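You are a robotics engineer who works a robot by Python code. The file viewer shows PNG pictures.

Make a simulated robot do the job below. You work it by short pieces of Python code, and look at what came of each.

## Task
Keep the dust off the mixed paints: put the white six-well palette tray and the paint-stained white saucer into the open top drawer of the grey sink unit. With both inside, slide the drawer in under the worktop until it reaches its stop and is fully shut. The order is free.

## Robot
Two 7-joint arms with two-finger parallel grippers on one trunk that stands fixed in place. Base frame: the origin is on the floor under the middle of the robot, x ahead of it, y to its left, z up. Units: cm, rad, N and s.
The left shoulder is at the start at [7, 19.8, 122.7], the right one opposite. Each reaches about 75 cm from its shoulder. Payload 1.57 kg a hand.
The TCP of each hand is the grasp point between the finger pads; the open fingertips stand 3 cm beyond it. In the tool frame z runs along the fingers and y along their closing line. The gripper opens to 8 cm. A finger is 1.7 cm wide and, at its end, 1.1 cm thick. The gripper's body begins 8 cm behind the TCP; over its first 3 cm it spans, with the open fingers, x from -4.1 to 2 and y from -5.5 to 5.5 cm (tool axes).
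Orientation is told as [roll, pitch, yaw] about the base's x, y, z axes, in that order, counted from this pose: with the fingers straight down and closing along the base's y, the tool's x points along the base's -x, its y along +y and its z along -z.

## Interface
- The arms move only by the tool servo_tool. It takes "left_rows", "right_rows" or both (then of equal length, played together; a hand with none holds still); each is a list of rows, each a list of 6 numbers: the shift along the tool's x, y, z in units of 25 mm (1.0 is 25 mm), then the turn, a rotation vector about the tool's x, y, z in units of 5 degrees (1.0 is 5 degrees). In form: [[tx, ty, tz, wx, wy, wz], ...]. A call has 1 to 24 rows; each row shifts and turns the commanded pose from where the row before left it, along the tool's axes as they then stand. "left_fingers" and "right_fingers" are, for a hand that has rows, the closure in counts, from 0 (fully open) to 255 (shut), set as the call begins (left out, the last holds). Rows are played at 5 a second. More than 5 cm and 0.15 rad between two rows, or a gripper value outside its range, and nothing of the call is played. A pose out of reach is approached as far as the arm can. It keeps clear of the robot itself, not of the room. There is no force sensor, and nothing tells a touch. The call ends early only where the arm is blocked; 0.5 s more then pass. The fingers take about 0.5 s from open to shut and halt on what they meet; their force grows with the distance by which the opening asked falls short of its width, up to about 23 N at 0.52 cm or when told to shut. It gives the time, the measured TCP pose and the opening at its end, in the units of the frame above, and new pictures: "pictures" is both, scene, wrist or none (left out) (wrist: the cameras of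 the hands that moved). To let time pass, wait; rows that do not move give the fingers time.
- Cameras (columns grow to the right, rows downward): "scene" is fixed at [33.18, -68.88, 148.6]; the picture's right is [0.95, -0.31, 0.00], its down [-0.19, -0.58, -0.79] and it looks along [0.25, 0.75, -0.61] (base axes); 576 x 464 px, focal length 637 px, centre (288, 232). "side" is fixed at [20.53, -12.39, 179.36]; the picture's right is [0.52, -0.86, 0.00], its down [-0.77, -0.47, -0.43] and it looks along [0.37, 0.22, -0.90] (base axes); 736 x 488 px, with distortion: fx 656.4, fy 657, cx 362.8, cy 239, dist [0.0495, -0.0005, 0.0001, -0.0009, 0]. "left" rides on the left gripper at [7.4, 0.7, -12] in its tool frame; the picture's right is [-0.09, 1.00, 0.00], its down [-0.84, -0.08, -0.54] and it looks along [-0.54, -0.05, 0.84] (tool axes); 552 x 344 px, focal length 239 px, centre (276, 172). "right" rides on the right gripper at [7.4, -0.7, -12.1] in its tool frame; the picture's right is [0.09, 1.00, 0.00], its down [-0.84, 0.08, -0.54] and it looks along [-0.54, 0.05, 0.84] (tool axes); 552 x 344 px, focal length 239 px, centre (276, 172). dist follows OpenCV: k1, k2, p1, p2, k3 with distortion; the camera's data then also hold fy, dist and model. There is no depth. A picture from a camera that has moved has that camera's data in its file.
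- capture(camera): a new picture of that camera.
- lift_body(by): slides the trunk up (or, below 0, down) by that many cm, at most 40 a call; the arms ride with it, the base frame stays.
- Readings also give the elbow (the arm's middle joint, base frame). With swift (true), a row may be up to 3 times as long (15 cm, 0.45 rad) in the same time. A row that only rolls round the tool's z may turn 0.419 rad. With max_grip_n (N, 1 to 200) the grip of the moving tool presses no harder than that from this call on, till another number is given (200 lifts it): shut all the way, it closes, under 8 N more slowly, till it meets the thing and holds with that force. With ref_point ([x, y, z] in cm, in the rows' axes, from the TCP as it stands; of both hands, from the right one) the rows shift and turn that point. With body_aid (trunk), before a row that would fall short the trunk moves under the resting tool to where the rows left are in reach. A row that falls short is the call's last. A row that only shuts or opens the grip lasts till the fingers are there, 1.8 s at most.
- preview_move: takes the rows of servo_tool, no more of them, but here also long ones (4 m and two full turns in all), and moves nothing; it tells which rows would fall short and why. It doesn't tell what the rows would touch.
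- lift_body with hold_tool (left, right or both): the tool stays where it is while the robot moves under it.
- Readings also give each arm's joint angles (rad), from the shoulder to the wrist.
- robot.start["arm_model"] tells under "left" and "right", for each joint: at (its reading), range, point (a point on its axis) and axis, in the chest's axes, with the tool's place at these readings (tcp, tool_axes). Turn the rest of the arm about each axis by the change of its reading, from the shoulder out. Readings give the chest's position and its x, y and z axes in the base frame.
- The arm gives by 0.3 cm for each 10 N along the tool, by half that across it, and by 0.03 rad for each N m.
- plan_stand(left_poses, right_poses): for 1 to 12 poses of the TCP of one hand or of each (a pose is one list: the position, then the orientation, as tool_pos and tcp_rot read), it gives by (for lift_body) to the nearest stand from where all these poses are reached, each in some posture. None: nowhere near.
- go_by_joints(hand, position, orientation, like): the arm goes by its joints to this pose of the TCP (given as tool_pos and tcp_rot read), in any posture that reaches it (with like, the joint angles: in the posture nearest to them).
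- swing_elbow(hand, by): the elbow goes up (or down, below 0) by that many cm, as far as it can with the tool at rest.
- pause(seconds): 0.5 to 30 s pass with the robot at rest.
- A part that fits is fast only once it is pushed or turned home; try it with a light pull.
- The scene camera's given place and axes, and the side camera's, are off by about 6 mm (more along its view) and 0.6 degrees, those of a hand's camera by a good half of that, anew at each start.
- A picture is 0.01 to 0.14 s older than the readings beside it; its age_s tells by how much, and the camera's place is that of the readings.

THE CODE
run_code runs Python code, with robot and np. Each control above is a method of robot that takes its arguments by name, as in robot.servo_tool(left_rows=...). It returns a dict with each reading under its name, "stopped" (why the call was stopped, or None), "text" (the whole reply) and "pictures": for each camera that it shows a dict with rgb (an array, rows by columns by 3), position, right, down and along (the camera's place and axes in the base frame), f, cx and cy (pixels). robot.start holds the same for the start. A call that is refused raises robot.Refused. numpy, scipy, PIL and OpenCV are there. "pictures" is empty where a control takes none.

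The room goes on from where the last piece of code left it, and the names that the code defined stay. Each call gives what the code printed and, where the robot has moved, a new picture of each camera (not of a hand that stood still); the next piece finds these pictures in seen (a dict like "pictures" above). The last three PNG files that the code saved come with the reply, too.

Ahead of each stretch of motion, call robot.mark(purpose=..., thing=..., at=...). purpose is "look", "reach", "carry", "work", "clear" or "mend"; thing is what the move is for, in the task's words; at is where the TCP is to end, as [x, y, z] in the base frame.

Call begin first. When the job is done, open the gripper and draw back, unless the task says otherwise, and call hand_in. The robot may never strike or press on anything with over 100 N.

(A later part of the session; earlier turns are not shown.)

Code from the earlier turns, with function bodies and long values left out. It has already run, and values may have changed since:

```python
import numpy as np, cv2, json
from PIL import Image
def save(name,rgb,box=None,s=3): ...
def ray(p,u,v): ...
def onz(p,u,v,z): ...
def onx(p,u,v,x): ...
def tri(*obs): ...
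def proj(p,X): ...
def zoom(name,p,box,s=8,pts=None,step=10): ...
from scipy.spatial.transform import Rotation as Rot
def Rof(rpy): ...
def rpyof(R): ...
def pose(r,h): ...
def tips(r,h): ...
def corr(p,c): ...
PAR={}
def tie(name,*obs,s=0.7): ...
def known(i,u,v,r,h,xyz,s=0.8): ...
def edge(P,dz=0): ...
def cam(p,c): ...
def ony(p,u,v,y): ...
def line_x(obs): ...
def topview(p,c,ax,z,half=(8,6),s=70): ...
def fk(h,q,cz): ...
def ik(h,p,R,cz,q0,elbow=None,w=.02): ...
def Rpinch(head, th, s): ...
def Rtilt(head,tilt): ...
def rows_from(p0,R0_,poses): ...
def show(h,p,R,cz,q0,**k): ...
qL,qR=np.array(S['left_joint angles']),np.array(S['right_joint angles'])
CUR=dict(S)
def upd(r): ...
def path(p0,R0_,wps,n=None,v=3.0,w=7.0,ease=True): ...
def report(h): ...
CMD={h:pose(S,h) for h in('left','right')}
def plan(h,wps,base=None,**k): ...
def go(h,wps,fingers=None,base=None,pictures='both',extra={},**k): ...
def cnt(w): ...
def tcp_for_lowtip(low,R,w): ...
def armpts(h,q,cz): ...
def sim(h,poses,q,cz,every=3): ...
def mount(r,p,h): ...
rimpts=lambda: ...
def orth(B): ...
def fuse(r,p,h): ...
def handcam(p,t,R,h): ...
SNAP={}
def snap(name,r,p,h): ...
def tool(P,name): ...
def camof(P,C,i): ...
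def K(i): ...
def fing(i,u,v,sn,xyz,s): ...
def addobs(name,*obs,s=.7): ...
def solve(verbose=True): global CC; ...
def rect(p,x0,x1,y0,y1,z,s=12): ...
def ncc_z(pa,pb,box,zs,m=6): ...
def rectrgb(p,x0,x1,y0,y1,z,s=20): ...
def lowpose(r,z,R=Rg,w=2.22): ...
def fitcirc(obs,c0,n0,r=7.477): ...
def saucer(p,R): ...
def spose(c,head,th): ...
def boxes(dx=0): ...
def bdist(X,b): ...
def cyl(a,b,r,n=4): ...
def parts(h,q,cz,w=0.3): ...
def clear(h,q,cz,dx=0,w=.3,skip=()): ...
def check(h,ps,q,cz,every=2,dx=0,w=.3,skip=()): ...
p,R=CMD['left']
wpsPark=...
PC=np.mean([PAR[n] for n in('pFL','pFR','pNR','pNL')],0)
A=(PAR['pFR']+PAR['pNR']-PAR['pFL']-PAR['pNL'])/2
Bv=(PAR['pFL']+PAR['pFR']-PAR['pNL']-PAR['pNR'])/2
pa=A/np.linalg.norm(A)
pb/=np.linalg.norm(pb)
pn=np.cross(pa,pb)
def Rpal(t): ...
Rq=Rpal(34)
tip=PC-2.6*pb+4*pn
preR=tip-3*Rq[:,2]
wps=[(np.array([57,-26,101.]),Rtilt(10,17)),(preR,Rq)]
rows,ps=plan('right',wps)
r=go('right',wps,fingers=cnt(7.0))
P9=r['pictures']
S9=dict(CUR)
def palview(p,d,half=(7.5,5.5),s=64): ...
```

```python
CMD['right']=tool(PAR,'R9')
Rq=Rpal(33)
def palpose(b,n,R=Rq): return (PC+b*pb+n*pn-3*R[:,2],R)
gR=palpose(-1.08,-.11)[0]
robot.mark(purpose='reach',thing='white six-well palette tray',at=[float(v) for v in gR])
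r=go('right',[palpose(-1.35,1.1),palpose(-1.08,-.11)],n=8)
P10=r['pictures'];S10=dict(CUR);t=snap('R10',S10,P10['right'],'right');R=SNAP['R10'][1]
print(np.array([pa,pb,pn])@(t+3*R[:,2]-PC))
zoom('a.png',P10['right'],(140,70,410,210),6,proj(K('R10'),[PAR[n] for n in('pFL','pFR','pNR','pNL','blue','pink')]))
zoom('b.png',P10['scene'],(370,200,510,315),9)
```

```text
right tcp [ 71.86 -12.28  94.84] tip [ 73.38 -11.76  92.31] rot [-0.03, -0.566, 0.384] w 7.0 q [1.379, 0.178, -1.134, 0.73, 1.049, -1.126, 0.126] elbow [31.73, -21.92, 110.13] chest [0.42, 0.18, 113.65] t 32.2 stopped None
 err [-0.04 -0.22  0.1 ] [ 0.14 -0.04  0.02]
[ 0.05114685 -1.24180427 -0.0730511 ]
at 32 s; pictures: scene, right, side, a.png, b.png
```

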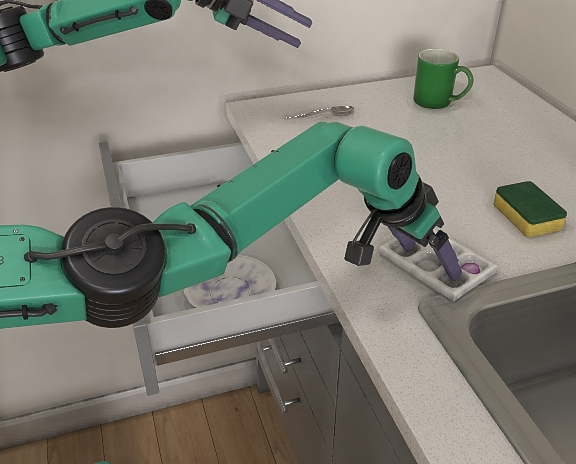

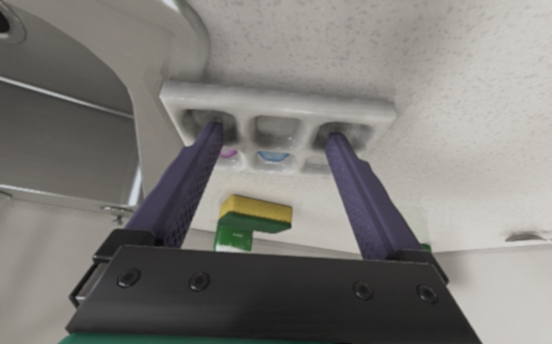

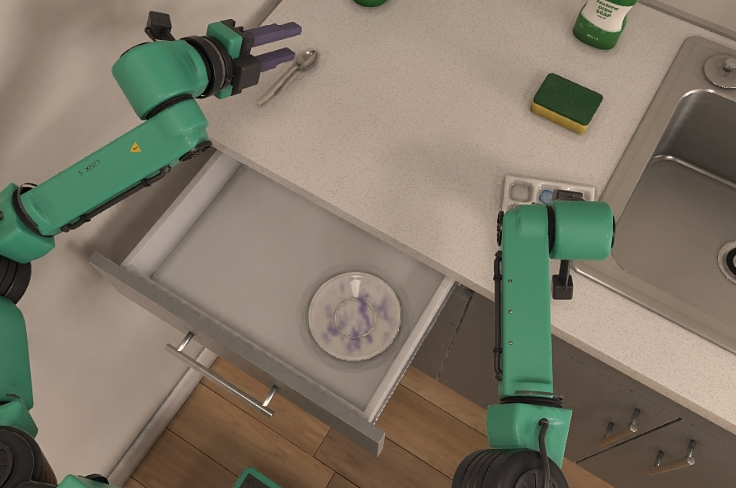

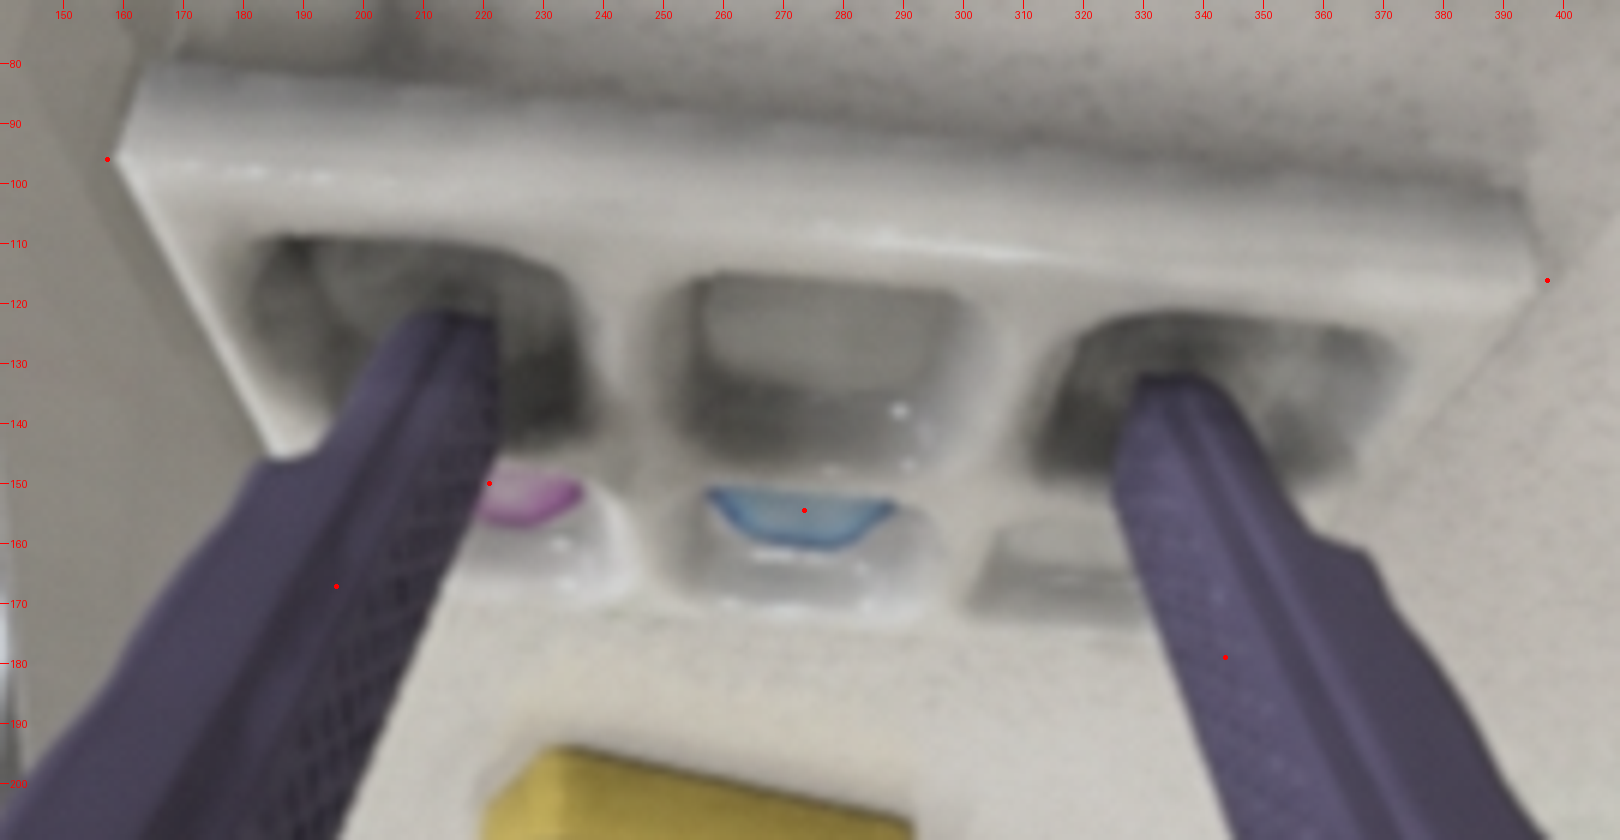

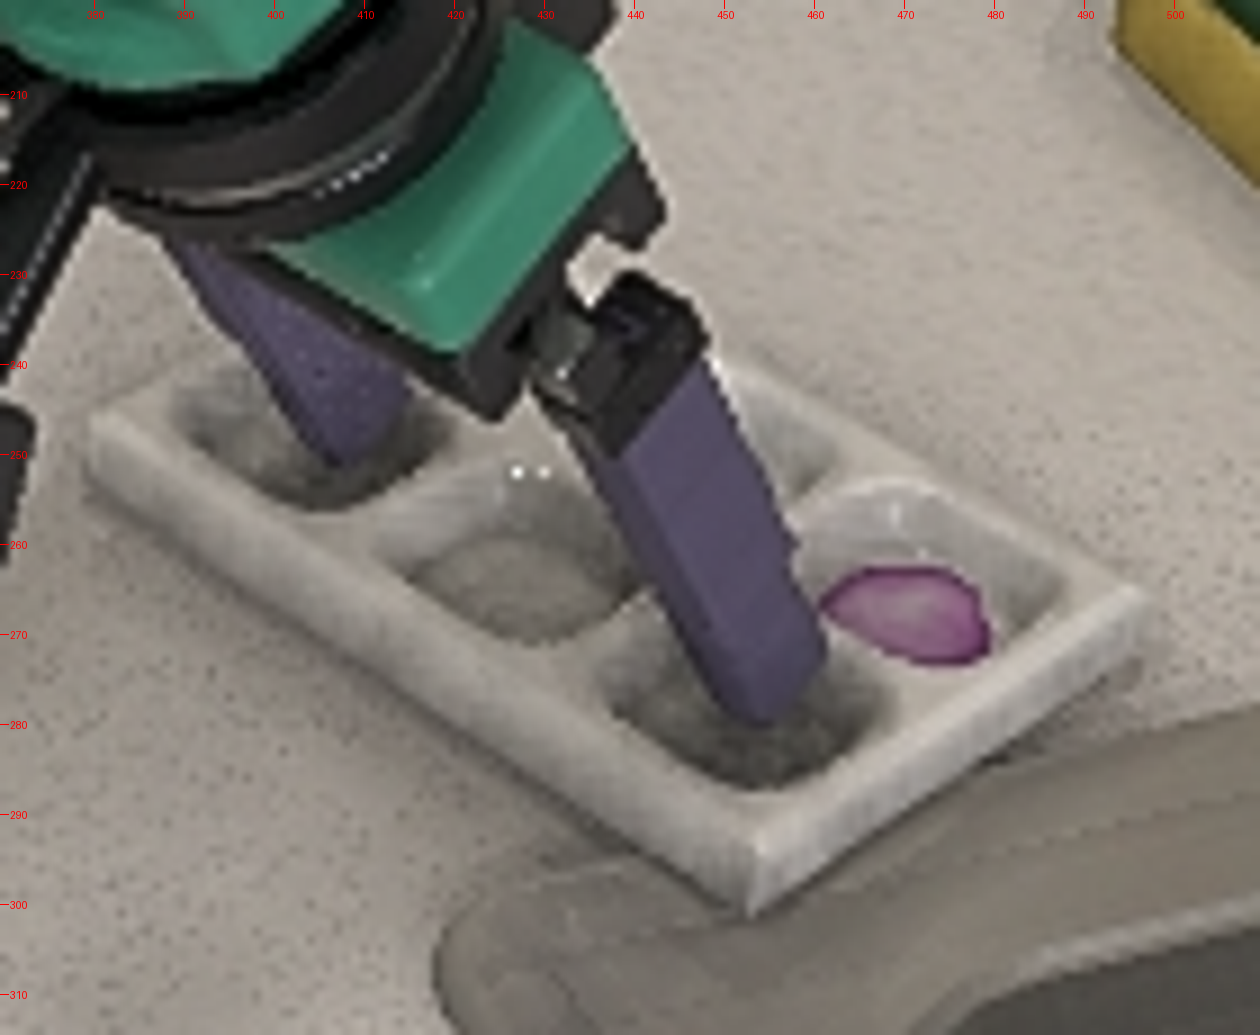

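```python
p,R=CMD['right'];e=(p-.1*pn+.1*pb,R)
robot.mark(purpose='reach',thing='white six-well palette tray',at=[float(v) for v in e[0]])
r=upd(robot.servo_tool(right_rows=rows_from(p,R,[e,e,e,e]),right_fingers=255,pictures='both'));CMD['right']=e;report('right')
P11=r['pictures'];S11=dict(CUR);t=snap('R11',S11,P11['right'],'right');R=SNAP['R11'][1]
print(np.array([pa,pb,pn])@(t+3*R[:,2]-PC))
zoom('a.png',P11['right'],(140,70,410,210),6,proj(K('R11'),[PAR[n] for n in('pFL','pFR','pNR','pNL','blue','pink')]))
zoom('b.png',P11['scene'],(370,200,510,315),9)
```

```text
right tcp [ 71.87 -12.21  94.82] tip [ 73.4  -11.69  92.29] rot [-0.032, -0.567, 0.387] w 4.87 q [1.386, 0.166, -1.134, 0.7, 1.056, -1.119, 0.108] elbow [32.08, -21.28, 110.23] chest [0.38, 0.2, 113.65] t 33.2 stopped None
[ 0.10985132 -1.04084948 -0.09218876]
at 33 s; pictures: scene, right, side, a.png, b.png
```

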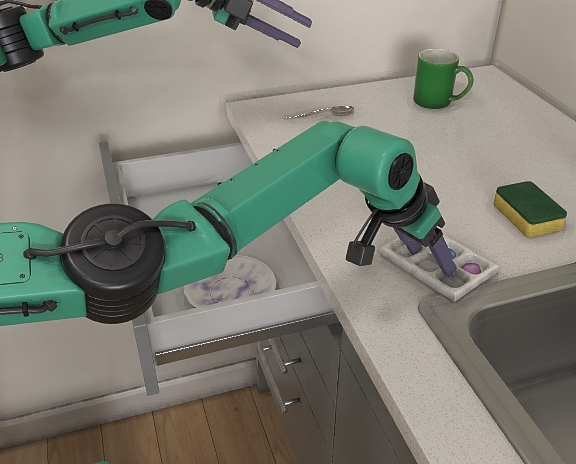

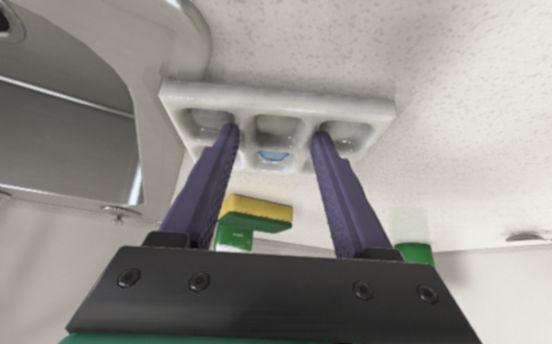

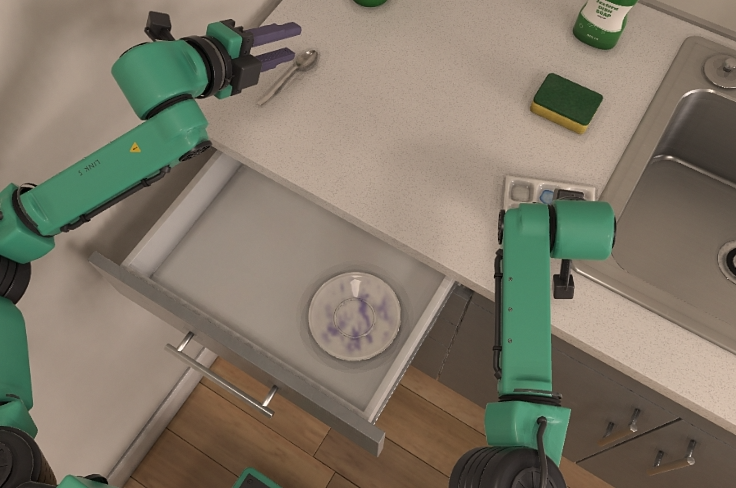

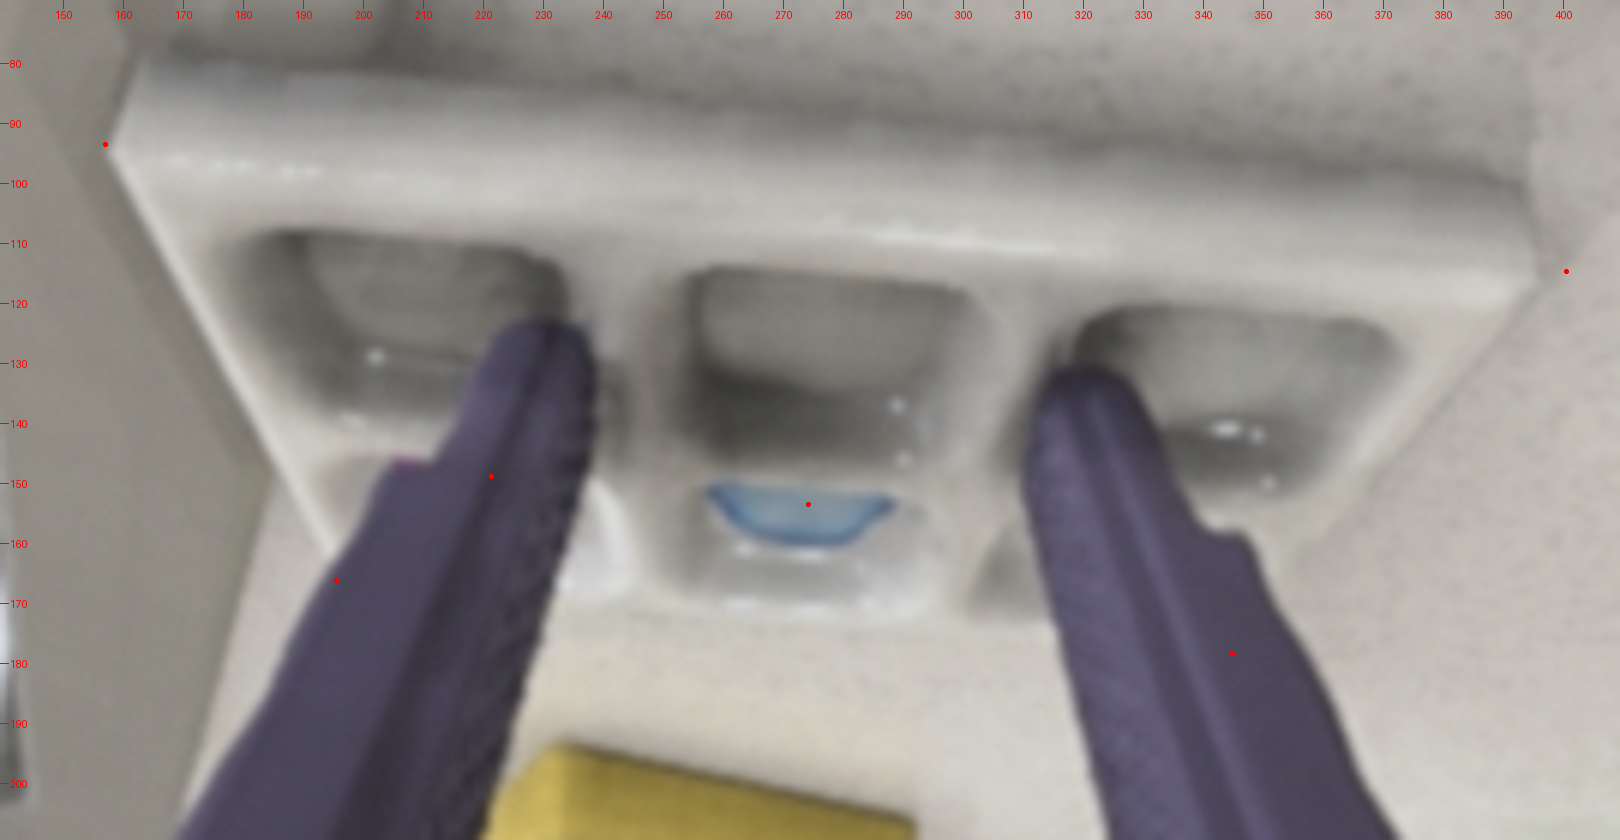

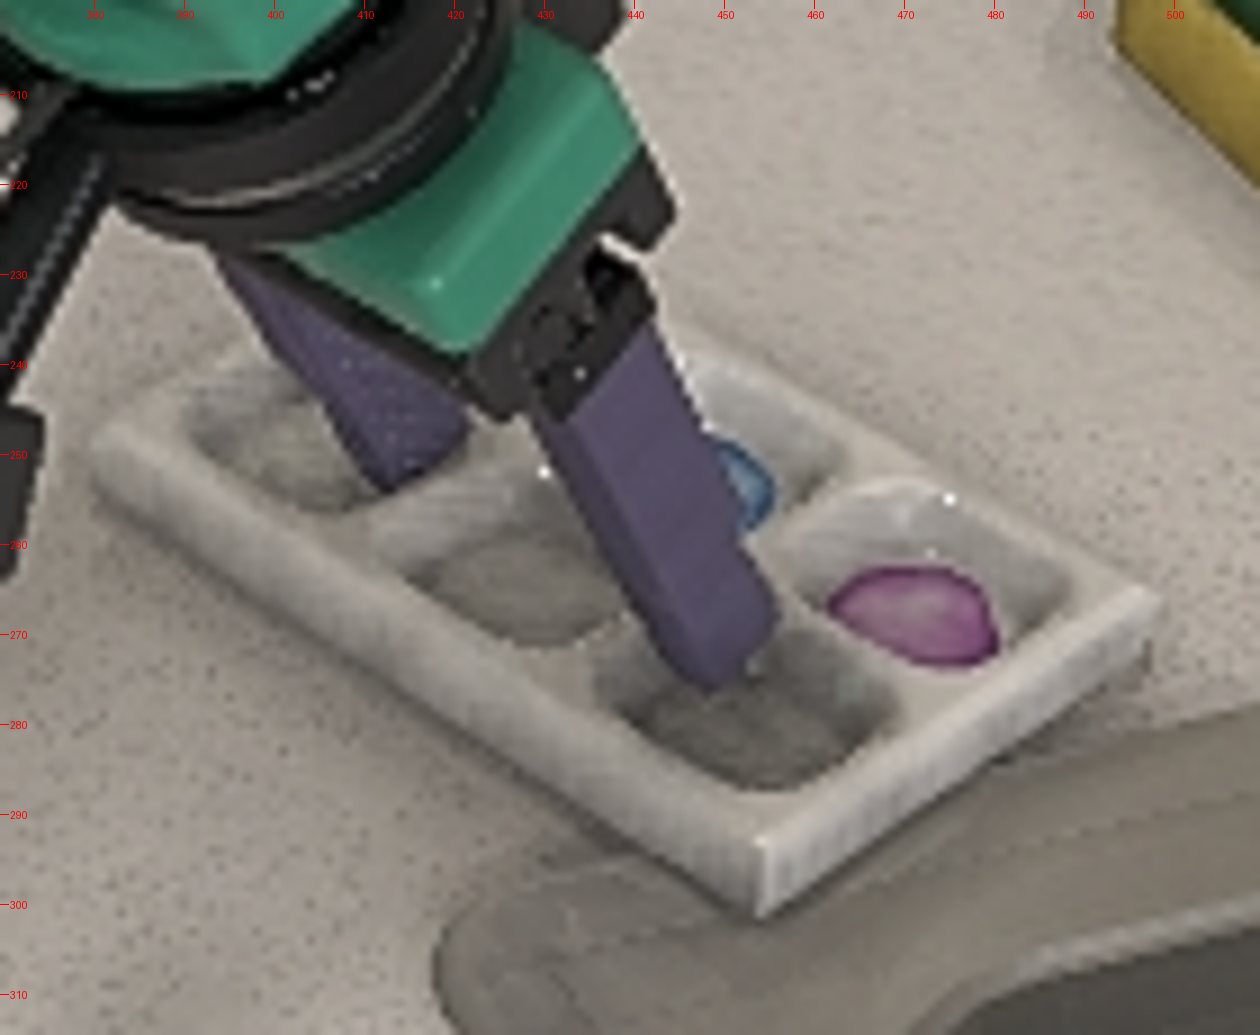

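```python
p,R=CMD['right'];e=(p+[-.3,0,1.6],R)
robot.mark(purpose='carry',thing='white six-well palette tray',at=[float(v) for v in e[0]])
r=go('right',[e],n=5)
P12=r['pictures'];S12=dict(CUR);t=snap('R12',S12,P12['right'],'right')
zoom('a.png',P12['right'],(140,70,410,210),6)
zoom('b.png',P12['scene'],(370,200,510,315),9)
```

```text
right tcp [ 71.57 -12.31  96.22] tip [ 73.08 -11.79  93.68] rot [-0.028, -0.563, 0.385] w 4.87 q [1.386, 0.206, -1.117, 0.787, 1.044, -1.169, 0.143] elbow [31.77, -22.47, 110.43] chest [0.47, 0.1, 113.62] t 34.8 stopped None
 err [-0.13 -0.28 -0.02] [0.17 0.15 0.13]
at 35 s; pictures: scene, right, side, a.png, b.png
```

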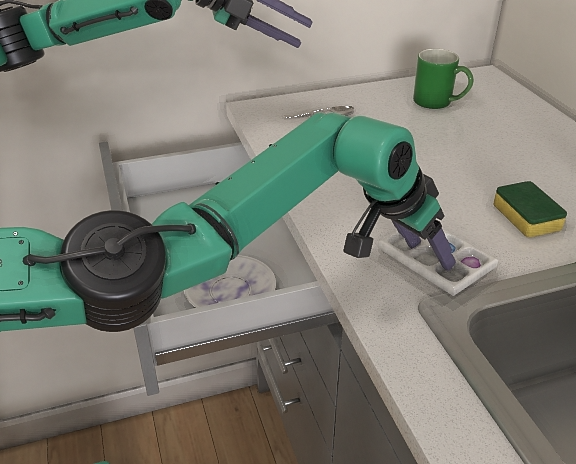

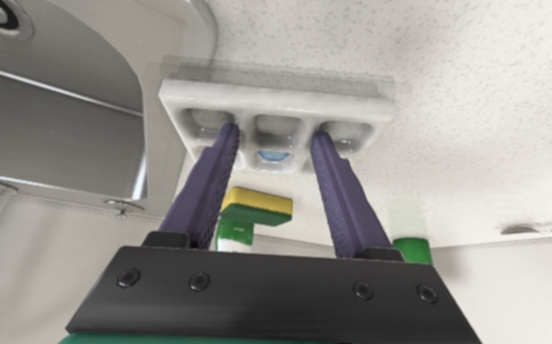

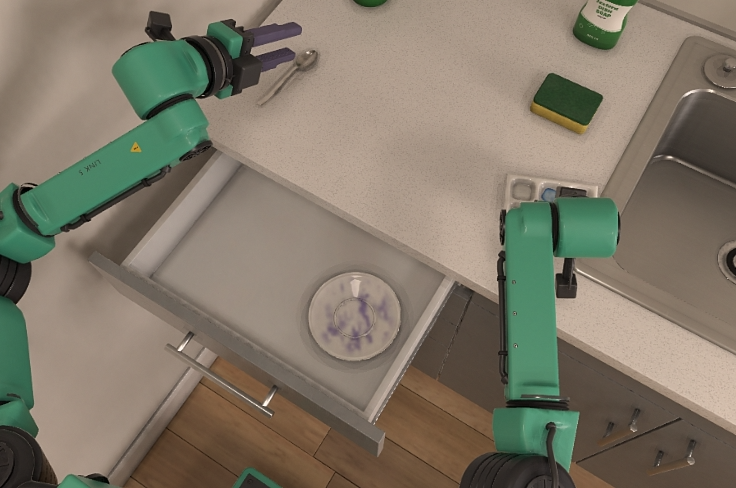

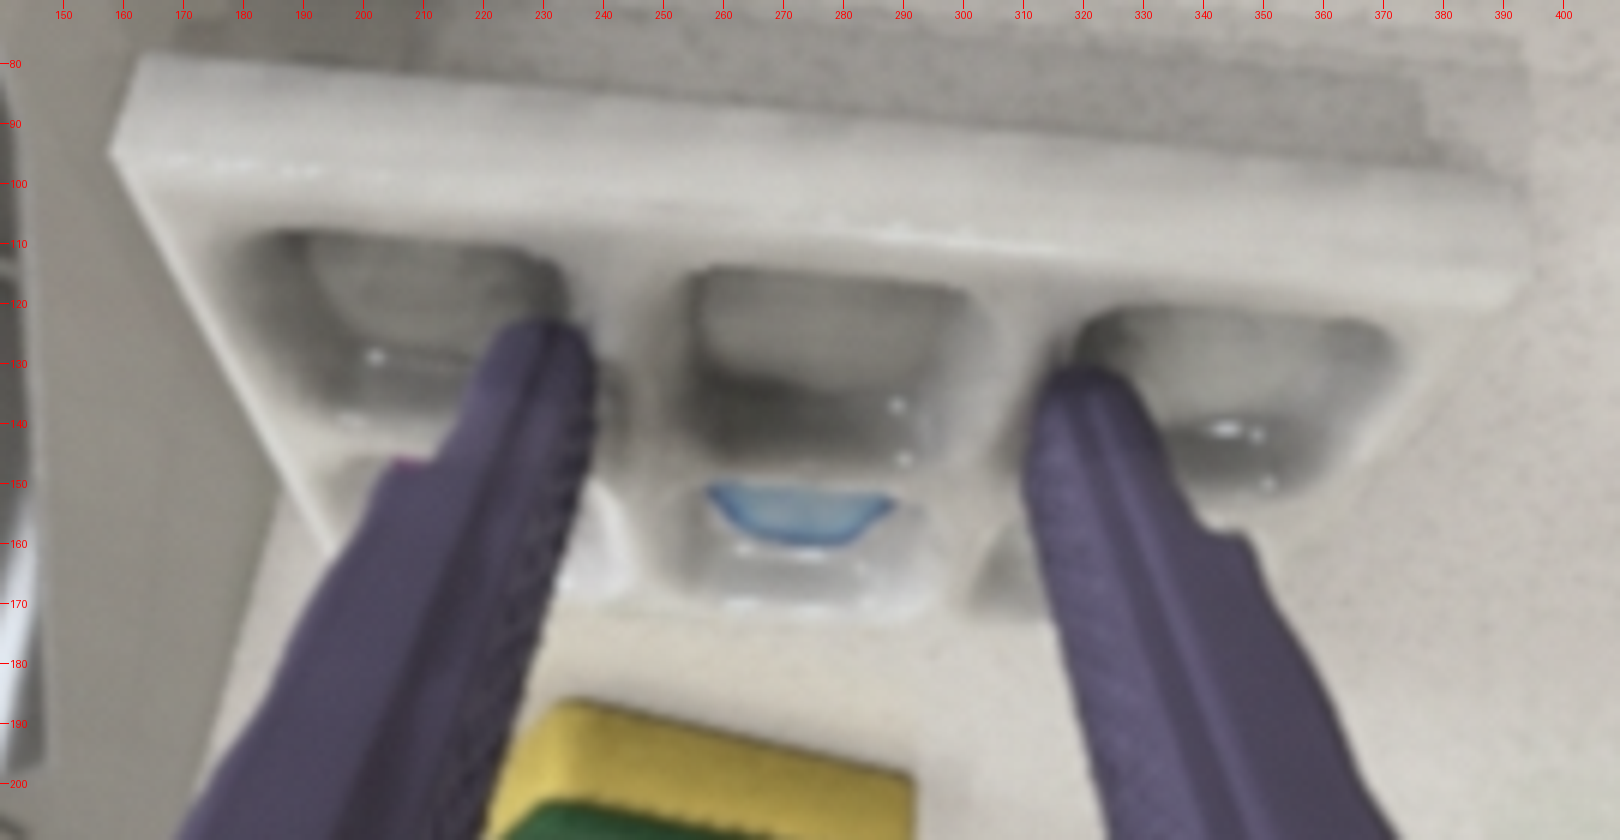

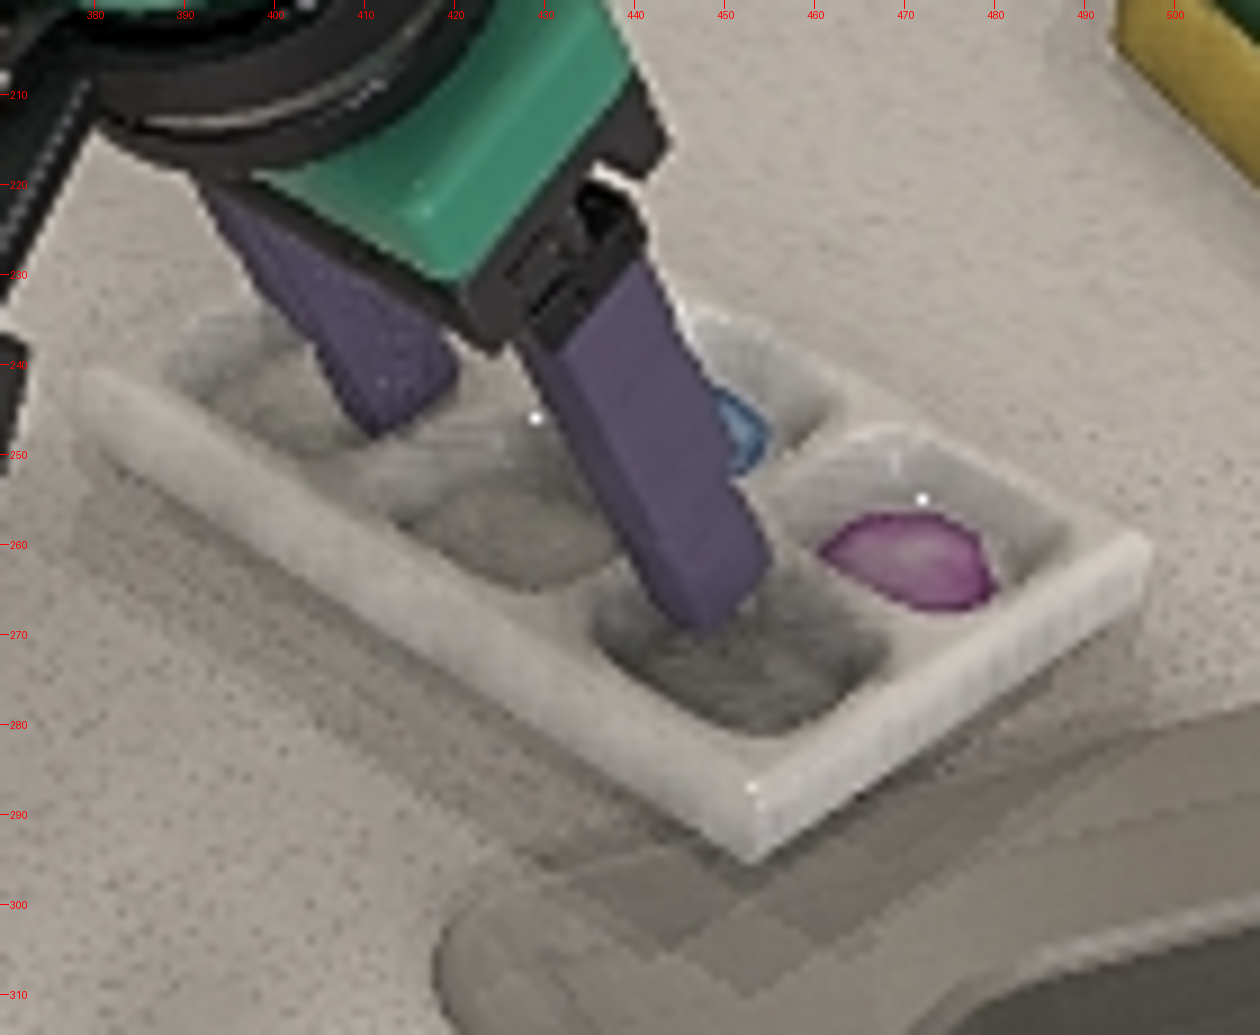

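```python
t11,R11=SNAP['R11'];PAL_c=R11.T@(PC+.1*pa+.05*pb-t11);PAL_R=R11.T@np.array([pa,pb,pn]).T;print(PAL_c)
def ppose(c,head):
    Rp=Rot.from_euler('z',head-90,degrees=True).as_matrix();R=Rp@PAL_R.T;return (np.array(c,float)-R@PAL_c,R)
def palette(p,R):
    c=p+R@PAL_c;Q=R@PAL_R;return np.array([c+Q@[a,b,n] for a in(-6.6,6.6) for b in(-4.55,4.55) for n in(0,-1.27)])
wps=[ppose((69,-2,95.2),33),ppose((60,14,95.2),54),ppose((49,23.8,94.2),70),ppose((48,24.6,88),71),ppose((48,24.6,81),71)]
rows,ps=plan('right',wps,n=24);print(max(np.linalg.norm(r[:3])*2.5 for r in rows))
q=check('right',ps,np.array(CUR['right_joint angles']),113.6,every=3,w=4.9)
for p,R in ps[10:]:
    X=palette(p,R);print(X.min(0).round(1),X.max(0).round(1),min((round(bdist(X,b).min(),1),k) for k,b in boxes().items()))
lp=np.concatenate(list(parts('left',np.array(CUR['left_joint angles']),113.6).values()))
qq=np.array(CUR['right_joint angles']);dm=[]
for p,R in ps:
    qq,_=ik('right',p,R,113.6,qq);rp=np.concatenate(list(parts('right',qq,113.6).values()));dm.append(np.linalg.norm(lp[:,None]-rp[None],axis=2).min())
print('arm to arm',min(dm))
print(robot.preview_move(right_rows=rows+rows_from(*ps[-1],[ppose((48,24.6,78.1),71)])[:0])['text'])
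print(robot.preview_move(right_rows=rows_from(*CMD['right'],wps+[ppose((48,24.6,78.1),71)]))['text'])
qq,e=ik('right',*ppose((48,24.6,78.1),71),113.6,q);print(qq.round(2),e,clear('right',qq,113.6,w=7))
```

```text
[-0.96401097  0.0079478   3.51881413]
3.414093003092197
0 [ 1.4   0.16 -1.13  0.72  1.06 -1.15  0.12] 0.0 [ 32.  -21.4 110.7] elbow-front 22.3, fore-top 18.9, wrist-top 13.5, body-top 11.0, cam-top 9.2, fing-top 2.3
3 [ 1.35  0.23 -1.11  0.97  1.04 -1.22  0.18] 0.0 [ 31.6 -23.1 109.5] elbow-front 22.0, fore-top 19.9, wrist-top 14.3, body-top 11.9, cam-top 10.1, fing-top 3.3
6 [ 1.31  0.21 -1.11  1.17  1.06 -1.26  0.2 ] 0.0 [ 31.5 -22.7 108.4] elbow-front 20.9, fore-front 20.8, wrist-top 14.7, body-top 12.3, cam-top 10.9, fing-top 3.7
9 [ 1.31  0.1  -1.14  1.21  1.08 -1.26  0.17] 0.0 [ 31.6 -20.  108.3] elbow-front 19.1, fore-front 19.3, wrist-top 15.1, body-top 12.3, cam-top 11.6, fing-top 3.7
12 [ 1.3   0.01 -1.18  1.27  1.09 -1.27  0.15] 0.0 [ 31.4 -17.5 108. ] elbow-front 17.5, fore-front 17.9, wrist-top 15.9, body-top 12.3, cam-top 13.0, fing-top 3.7
15 [ 1.26 -0.07 -1.23  1.39  1.08 -1.28  0.19] 0.0 [ 30.9 -15.5 107.1] elbow-front 15.6, fore-front 16.4, wrist-top 17.7, body-top 13.4, cam-front 15.0, fing-top 6.3
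18 [ 1.16 -0.09 -1.32  1.38  1.03 -1.18  0.15] 0.0 [ 30.  -14.9 104.5] elbow-front 12.8, fore-front 13.1, wrist-front 14.2, body-top 10.1, cam-front 9.6, fing-top 7.2
21 [ 1.06 -0.1  -1.4   1.29  0.97 -1.05  0.1 ] 0.0 [ 28.8 -14.6 102.1] elbow-front 10.7, fore-front 9.3, wrist-front 9.2, body-front 6.2, cam-front 6.3, fing-floor 5.0
23 [ 1.04 -0.11 -1.42  1.25  0.96 -1.01  0.09] 0.0 [ 28.5 -14.5 101.7] elbow-front 10.3, fore-front 8.5, wrist-front 8.3, body-front 5.7, cam-fwall 5.6, fing-floor 3.5
[53.7  4.  93.9] [69.7 19.4 95.2] (np.float64(3.0), 'top')
[52.   6.4 93.9] [68.  21.6 95.2] (np.float64(3.0), 'top')
[49.9  8.9 93.9] [65.9 23.7 95.2] (np.float64(3.0), 'top')
[47.3 11.5 93.8] [63.3 25.9 95.1] (np.float64(2.9), 'top')
[44.7 13.9 93.6] [60.6 27.9 94.9] (np.float64(2.7), 'top')
[42.6 15.9 93.3] [58.3 29.5 94.6] (np.float64(2.4), 'top')
[41.3 17.2 92.9] [56.8 30.3 94.2] (np.float64(2.7), 'top')
[40.7 17.8 91.1] [56.2 30.8 92.3] (np.float64(2.4), 'top')
[40.3 18.1 87.7] [55.8 31.  89. ] (np.float64(2.7), 'top')
[40.3 18.1 84.9] [55.7 31.1 86.2] (np.float64(3.3), 'top')
[40.3 18.1 82.8] [55.7 31.1 84. ] (np.float64(4.7), 'fwall')
[40.3 18.1 81.2] [55.7 31.1 82.4] (np.float64(4.3), 'floor')
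[40.3 18.1 80.2] [55.7 31.1 81.4] (np.float64(3.3), 'floor')
[40.3 18.1 79.7] [55.7 31.1 81. ] (np.float64(2.8), 'floor')
arm to arm 8.968653207644154
every row is in reach
every row is in reach
[ 1.   -0.13 -1.45  1.18  0.95 -0.95  0.06] 4.049129042217523e-06 elbow-front 9.7, fore-front 6.9, wrist-front 7.2, body-fwall 4.6, cam-fwall 5.1, fing-floor 0.6
at 35 s; pictures: scene, side
```

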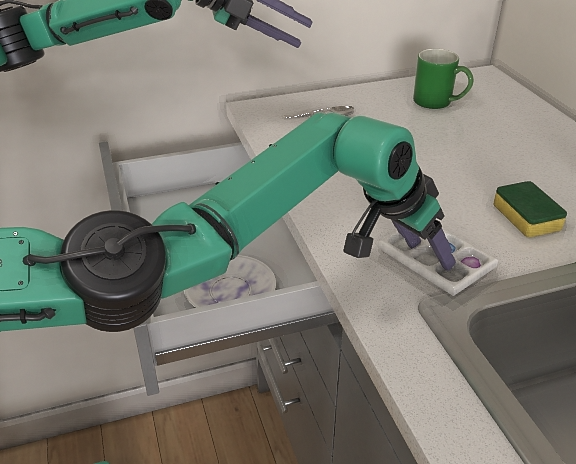

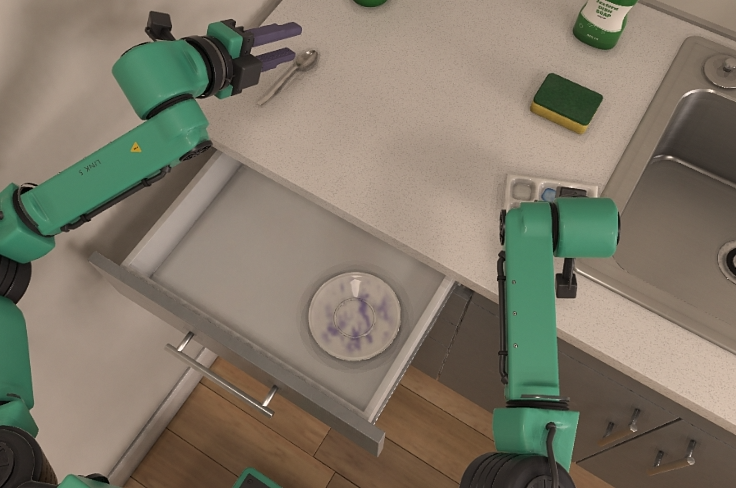

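```python
def shift(a,b,box):
    f=lambda p:np.asarray(p['rgb']).astype(np.float32).mean(2)[box[1]:box[3],box[0]:box[2]]
    A_,B_=f(a),f(b);W=np.eye(2,3,dtype=np.float32)
    c,W=cv2.findTransformECC(A_,B_,W,cv2.MOTION_TRANSLATION);return round(c,3),W[:,2].round(2)
rr=robot.capture(camera='right');pic=rr['pictures']['right'];print(rr.get('t'),rr.get('right_gripper_width'))
s=shift(P12['right'],pic,(246,108,304,166));print(s,shift(P11['right'],pic,(246,108,304,166)))
assert abs(s[1]).max()<.7
robot.mark(purpose='carry',thing='white six-well palette tray',at=[float(v) for v in ppose((48,24.6,78.15),71)[0]])
wps[-1]=ppose((48,24.6,80.2),71)
r=go('right',wps,n=24)
P13=r['pictures'];S13=dict(CUR);t=snap('R13',S13,P13['right'],'right');X=palette(*SNAP['R13']);print(X[1::2].round(2))
print(shift(P12['right'],P13['right'],(246,108,304,166)))
```

```text
None None
(1.0, array([0.02, 0.02], dtype=float32)) (0.997, array([0.06, 0.03], dtype=float32))
right tcp [47.16 21.92 82.57] tip [47.69 23.47 80.06] rot [-0.002, -0.578, 1.242] w 4.87 q [1.031, -0.093, -1.435, 1.272, 0.942, -1.0, 0.103] elbow [28.23, -14.59, 101.41] chest [0.31, 0.15, 113.67] t 40.7 stopped None
 err [ 0.04 -0.09 -0.05] [-0.05 -0.13 -0.  ]
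[[40.18 22.45 78.79]
 [43.16 31.04 78.78]
 [52.65 18.13 78.81]
 [55.63 26.73 78.81]]
(0.7, array([-12.72, -13.68], dtype=float32))
at 41 s; pictures: scene, right, side
```

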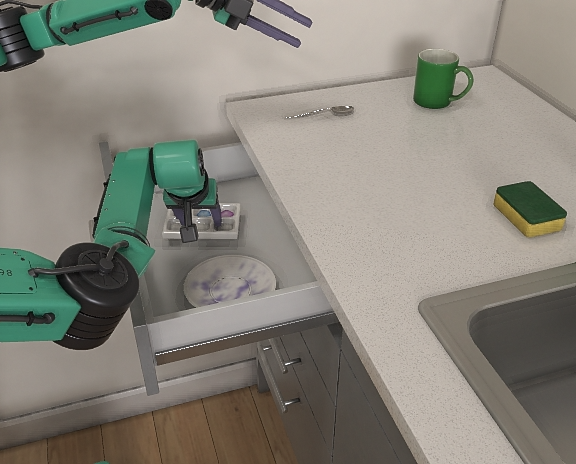

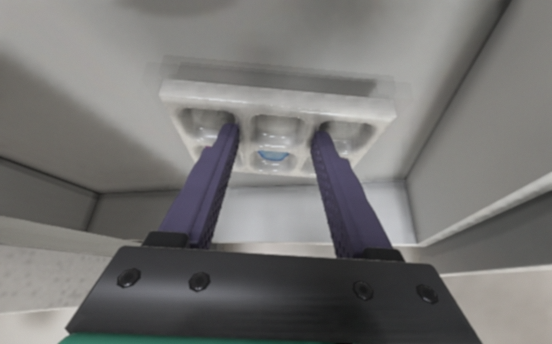

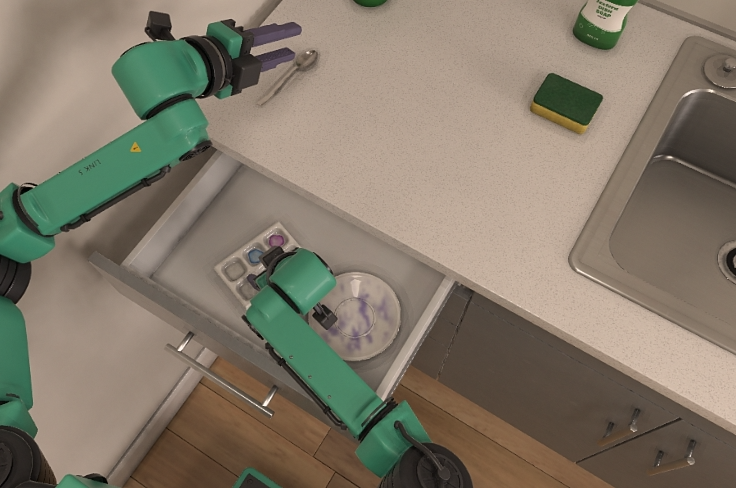

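```python
p,R=CMD['right'];e=(p+[0,0,-1.97],R)
robot.mark(purpose='carry',thing='white six-well palette tray',at=[float(v) for v in e[0]])
r=go('right',[e],n=6)
P14=r['pictures'];S14=dict(CUR);t=snap('R14',S14,P14['right'],'right');X=palette(*SNAP['R14']);print(X[1::2].round(2))
zoom('a.png',P14['right'],(140,60,410,210),6)
zoom('b.png',P14['scene'],(140,180,290,320),8)
```

```text
right tcp [47.21 21.83 80.48] tip [47.74 23.38 77.97] rot [-0.002, -0.578, 1.242] w 4.87 q [1.0, -0.105, -1.454, 1.222, 0.932, -0.953, 0.079] elbow [28.0, -14.55, 100.46] chest [0.31, 0.15, 113.67] t 42.4 stopped None
 err [ 0.09 -0.18 -0.17] [-0.05 -0.13 -0.  ]
[[40.33 22.33 76.83]
 [43.32 30.93 76.82]
 [52.8  18.01 76.86]
 [55.79 26.6  76.86]]
at 42 s; pictures: scene, right, side, a.png, b.png
```

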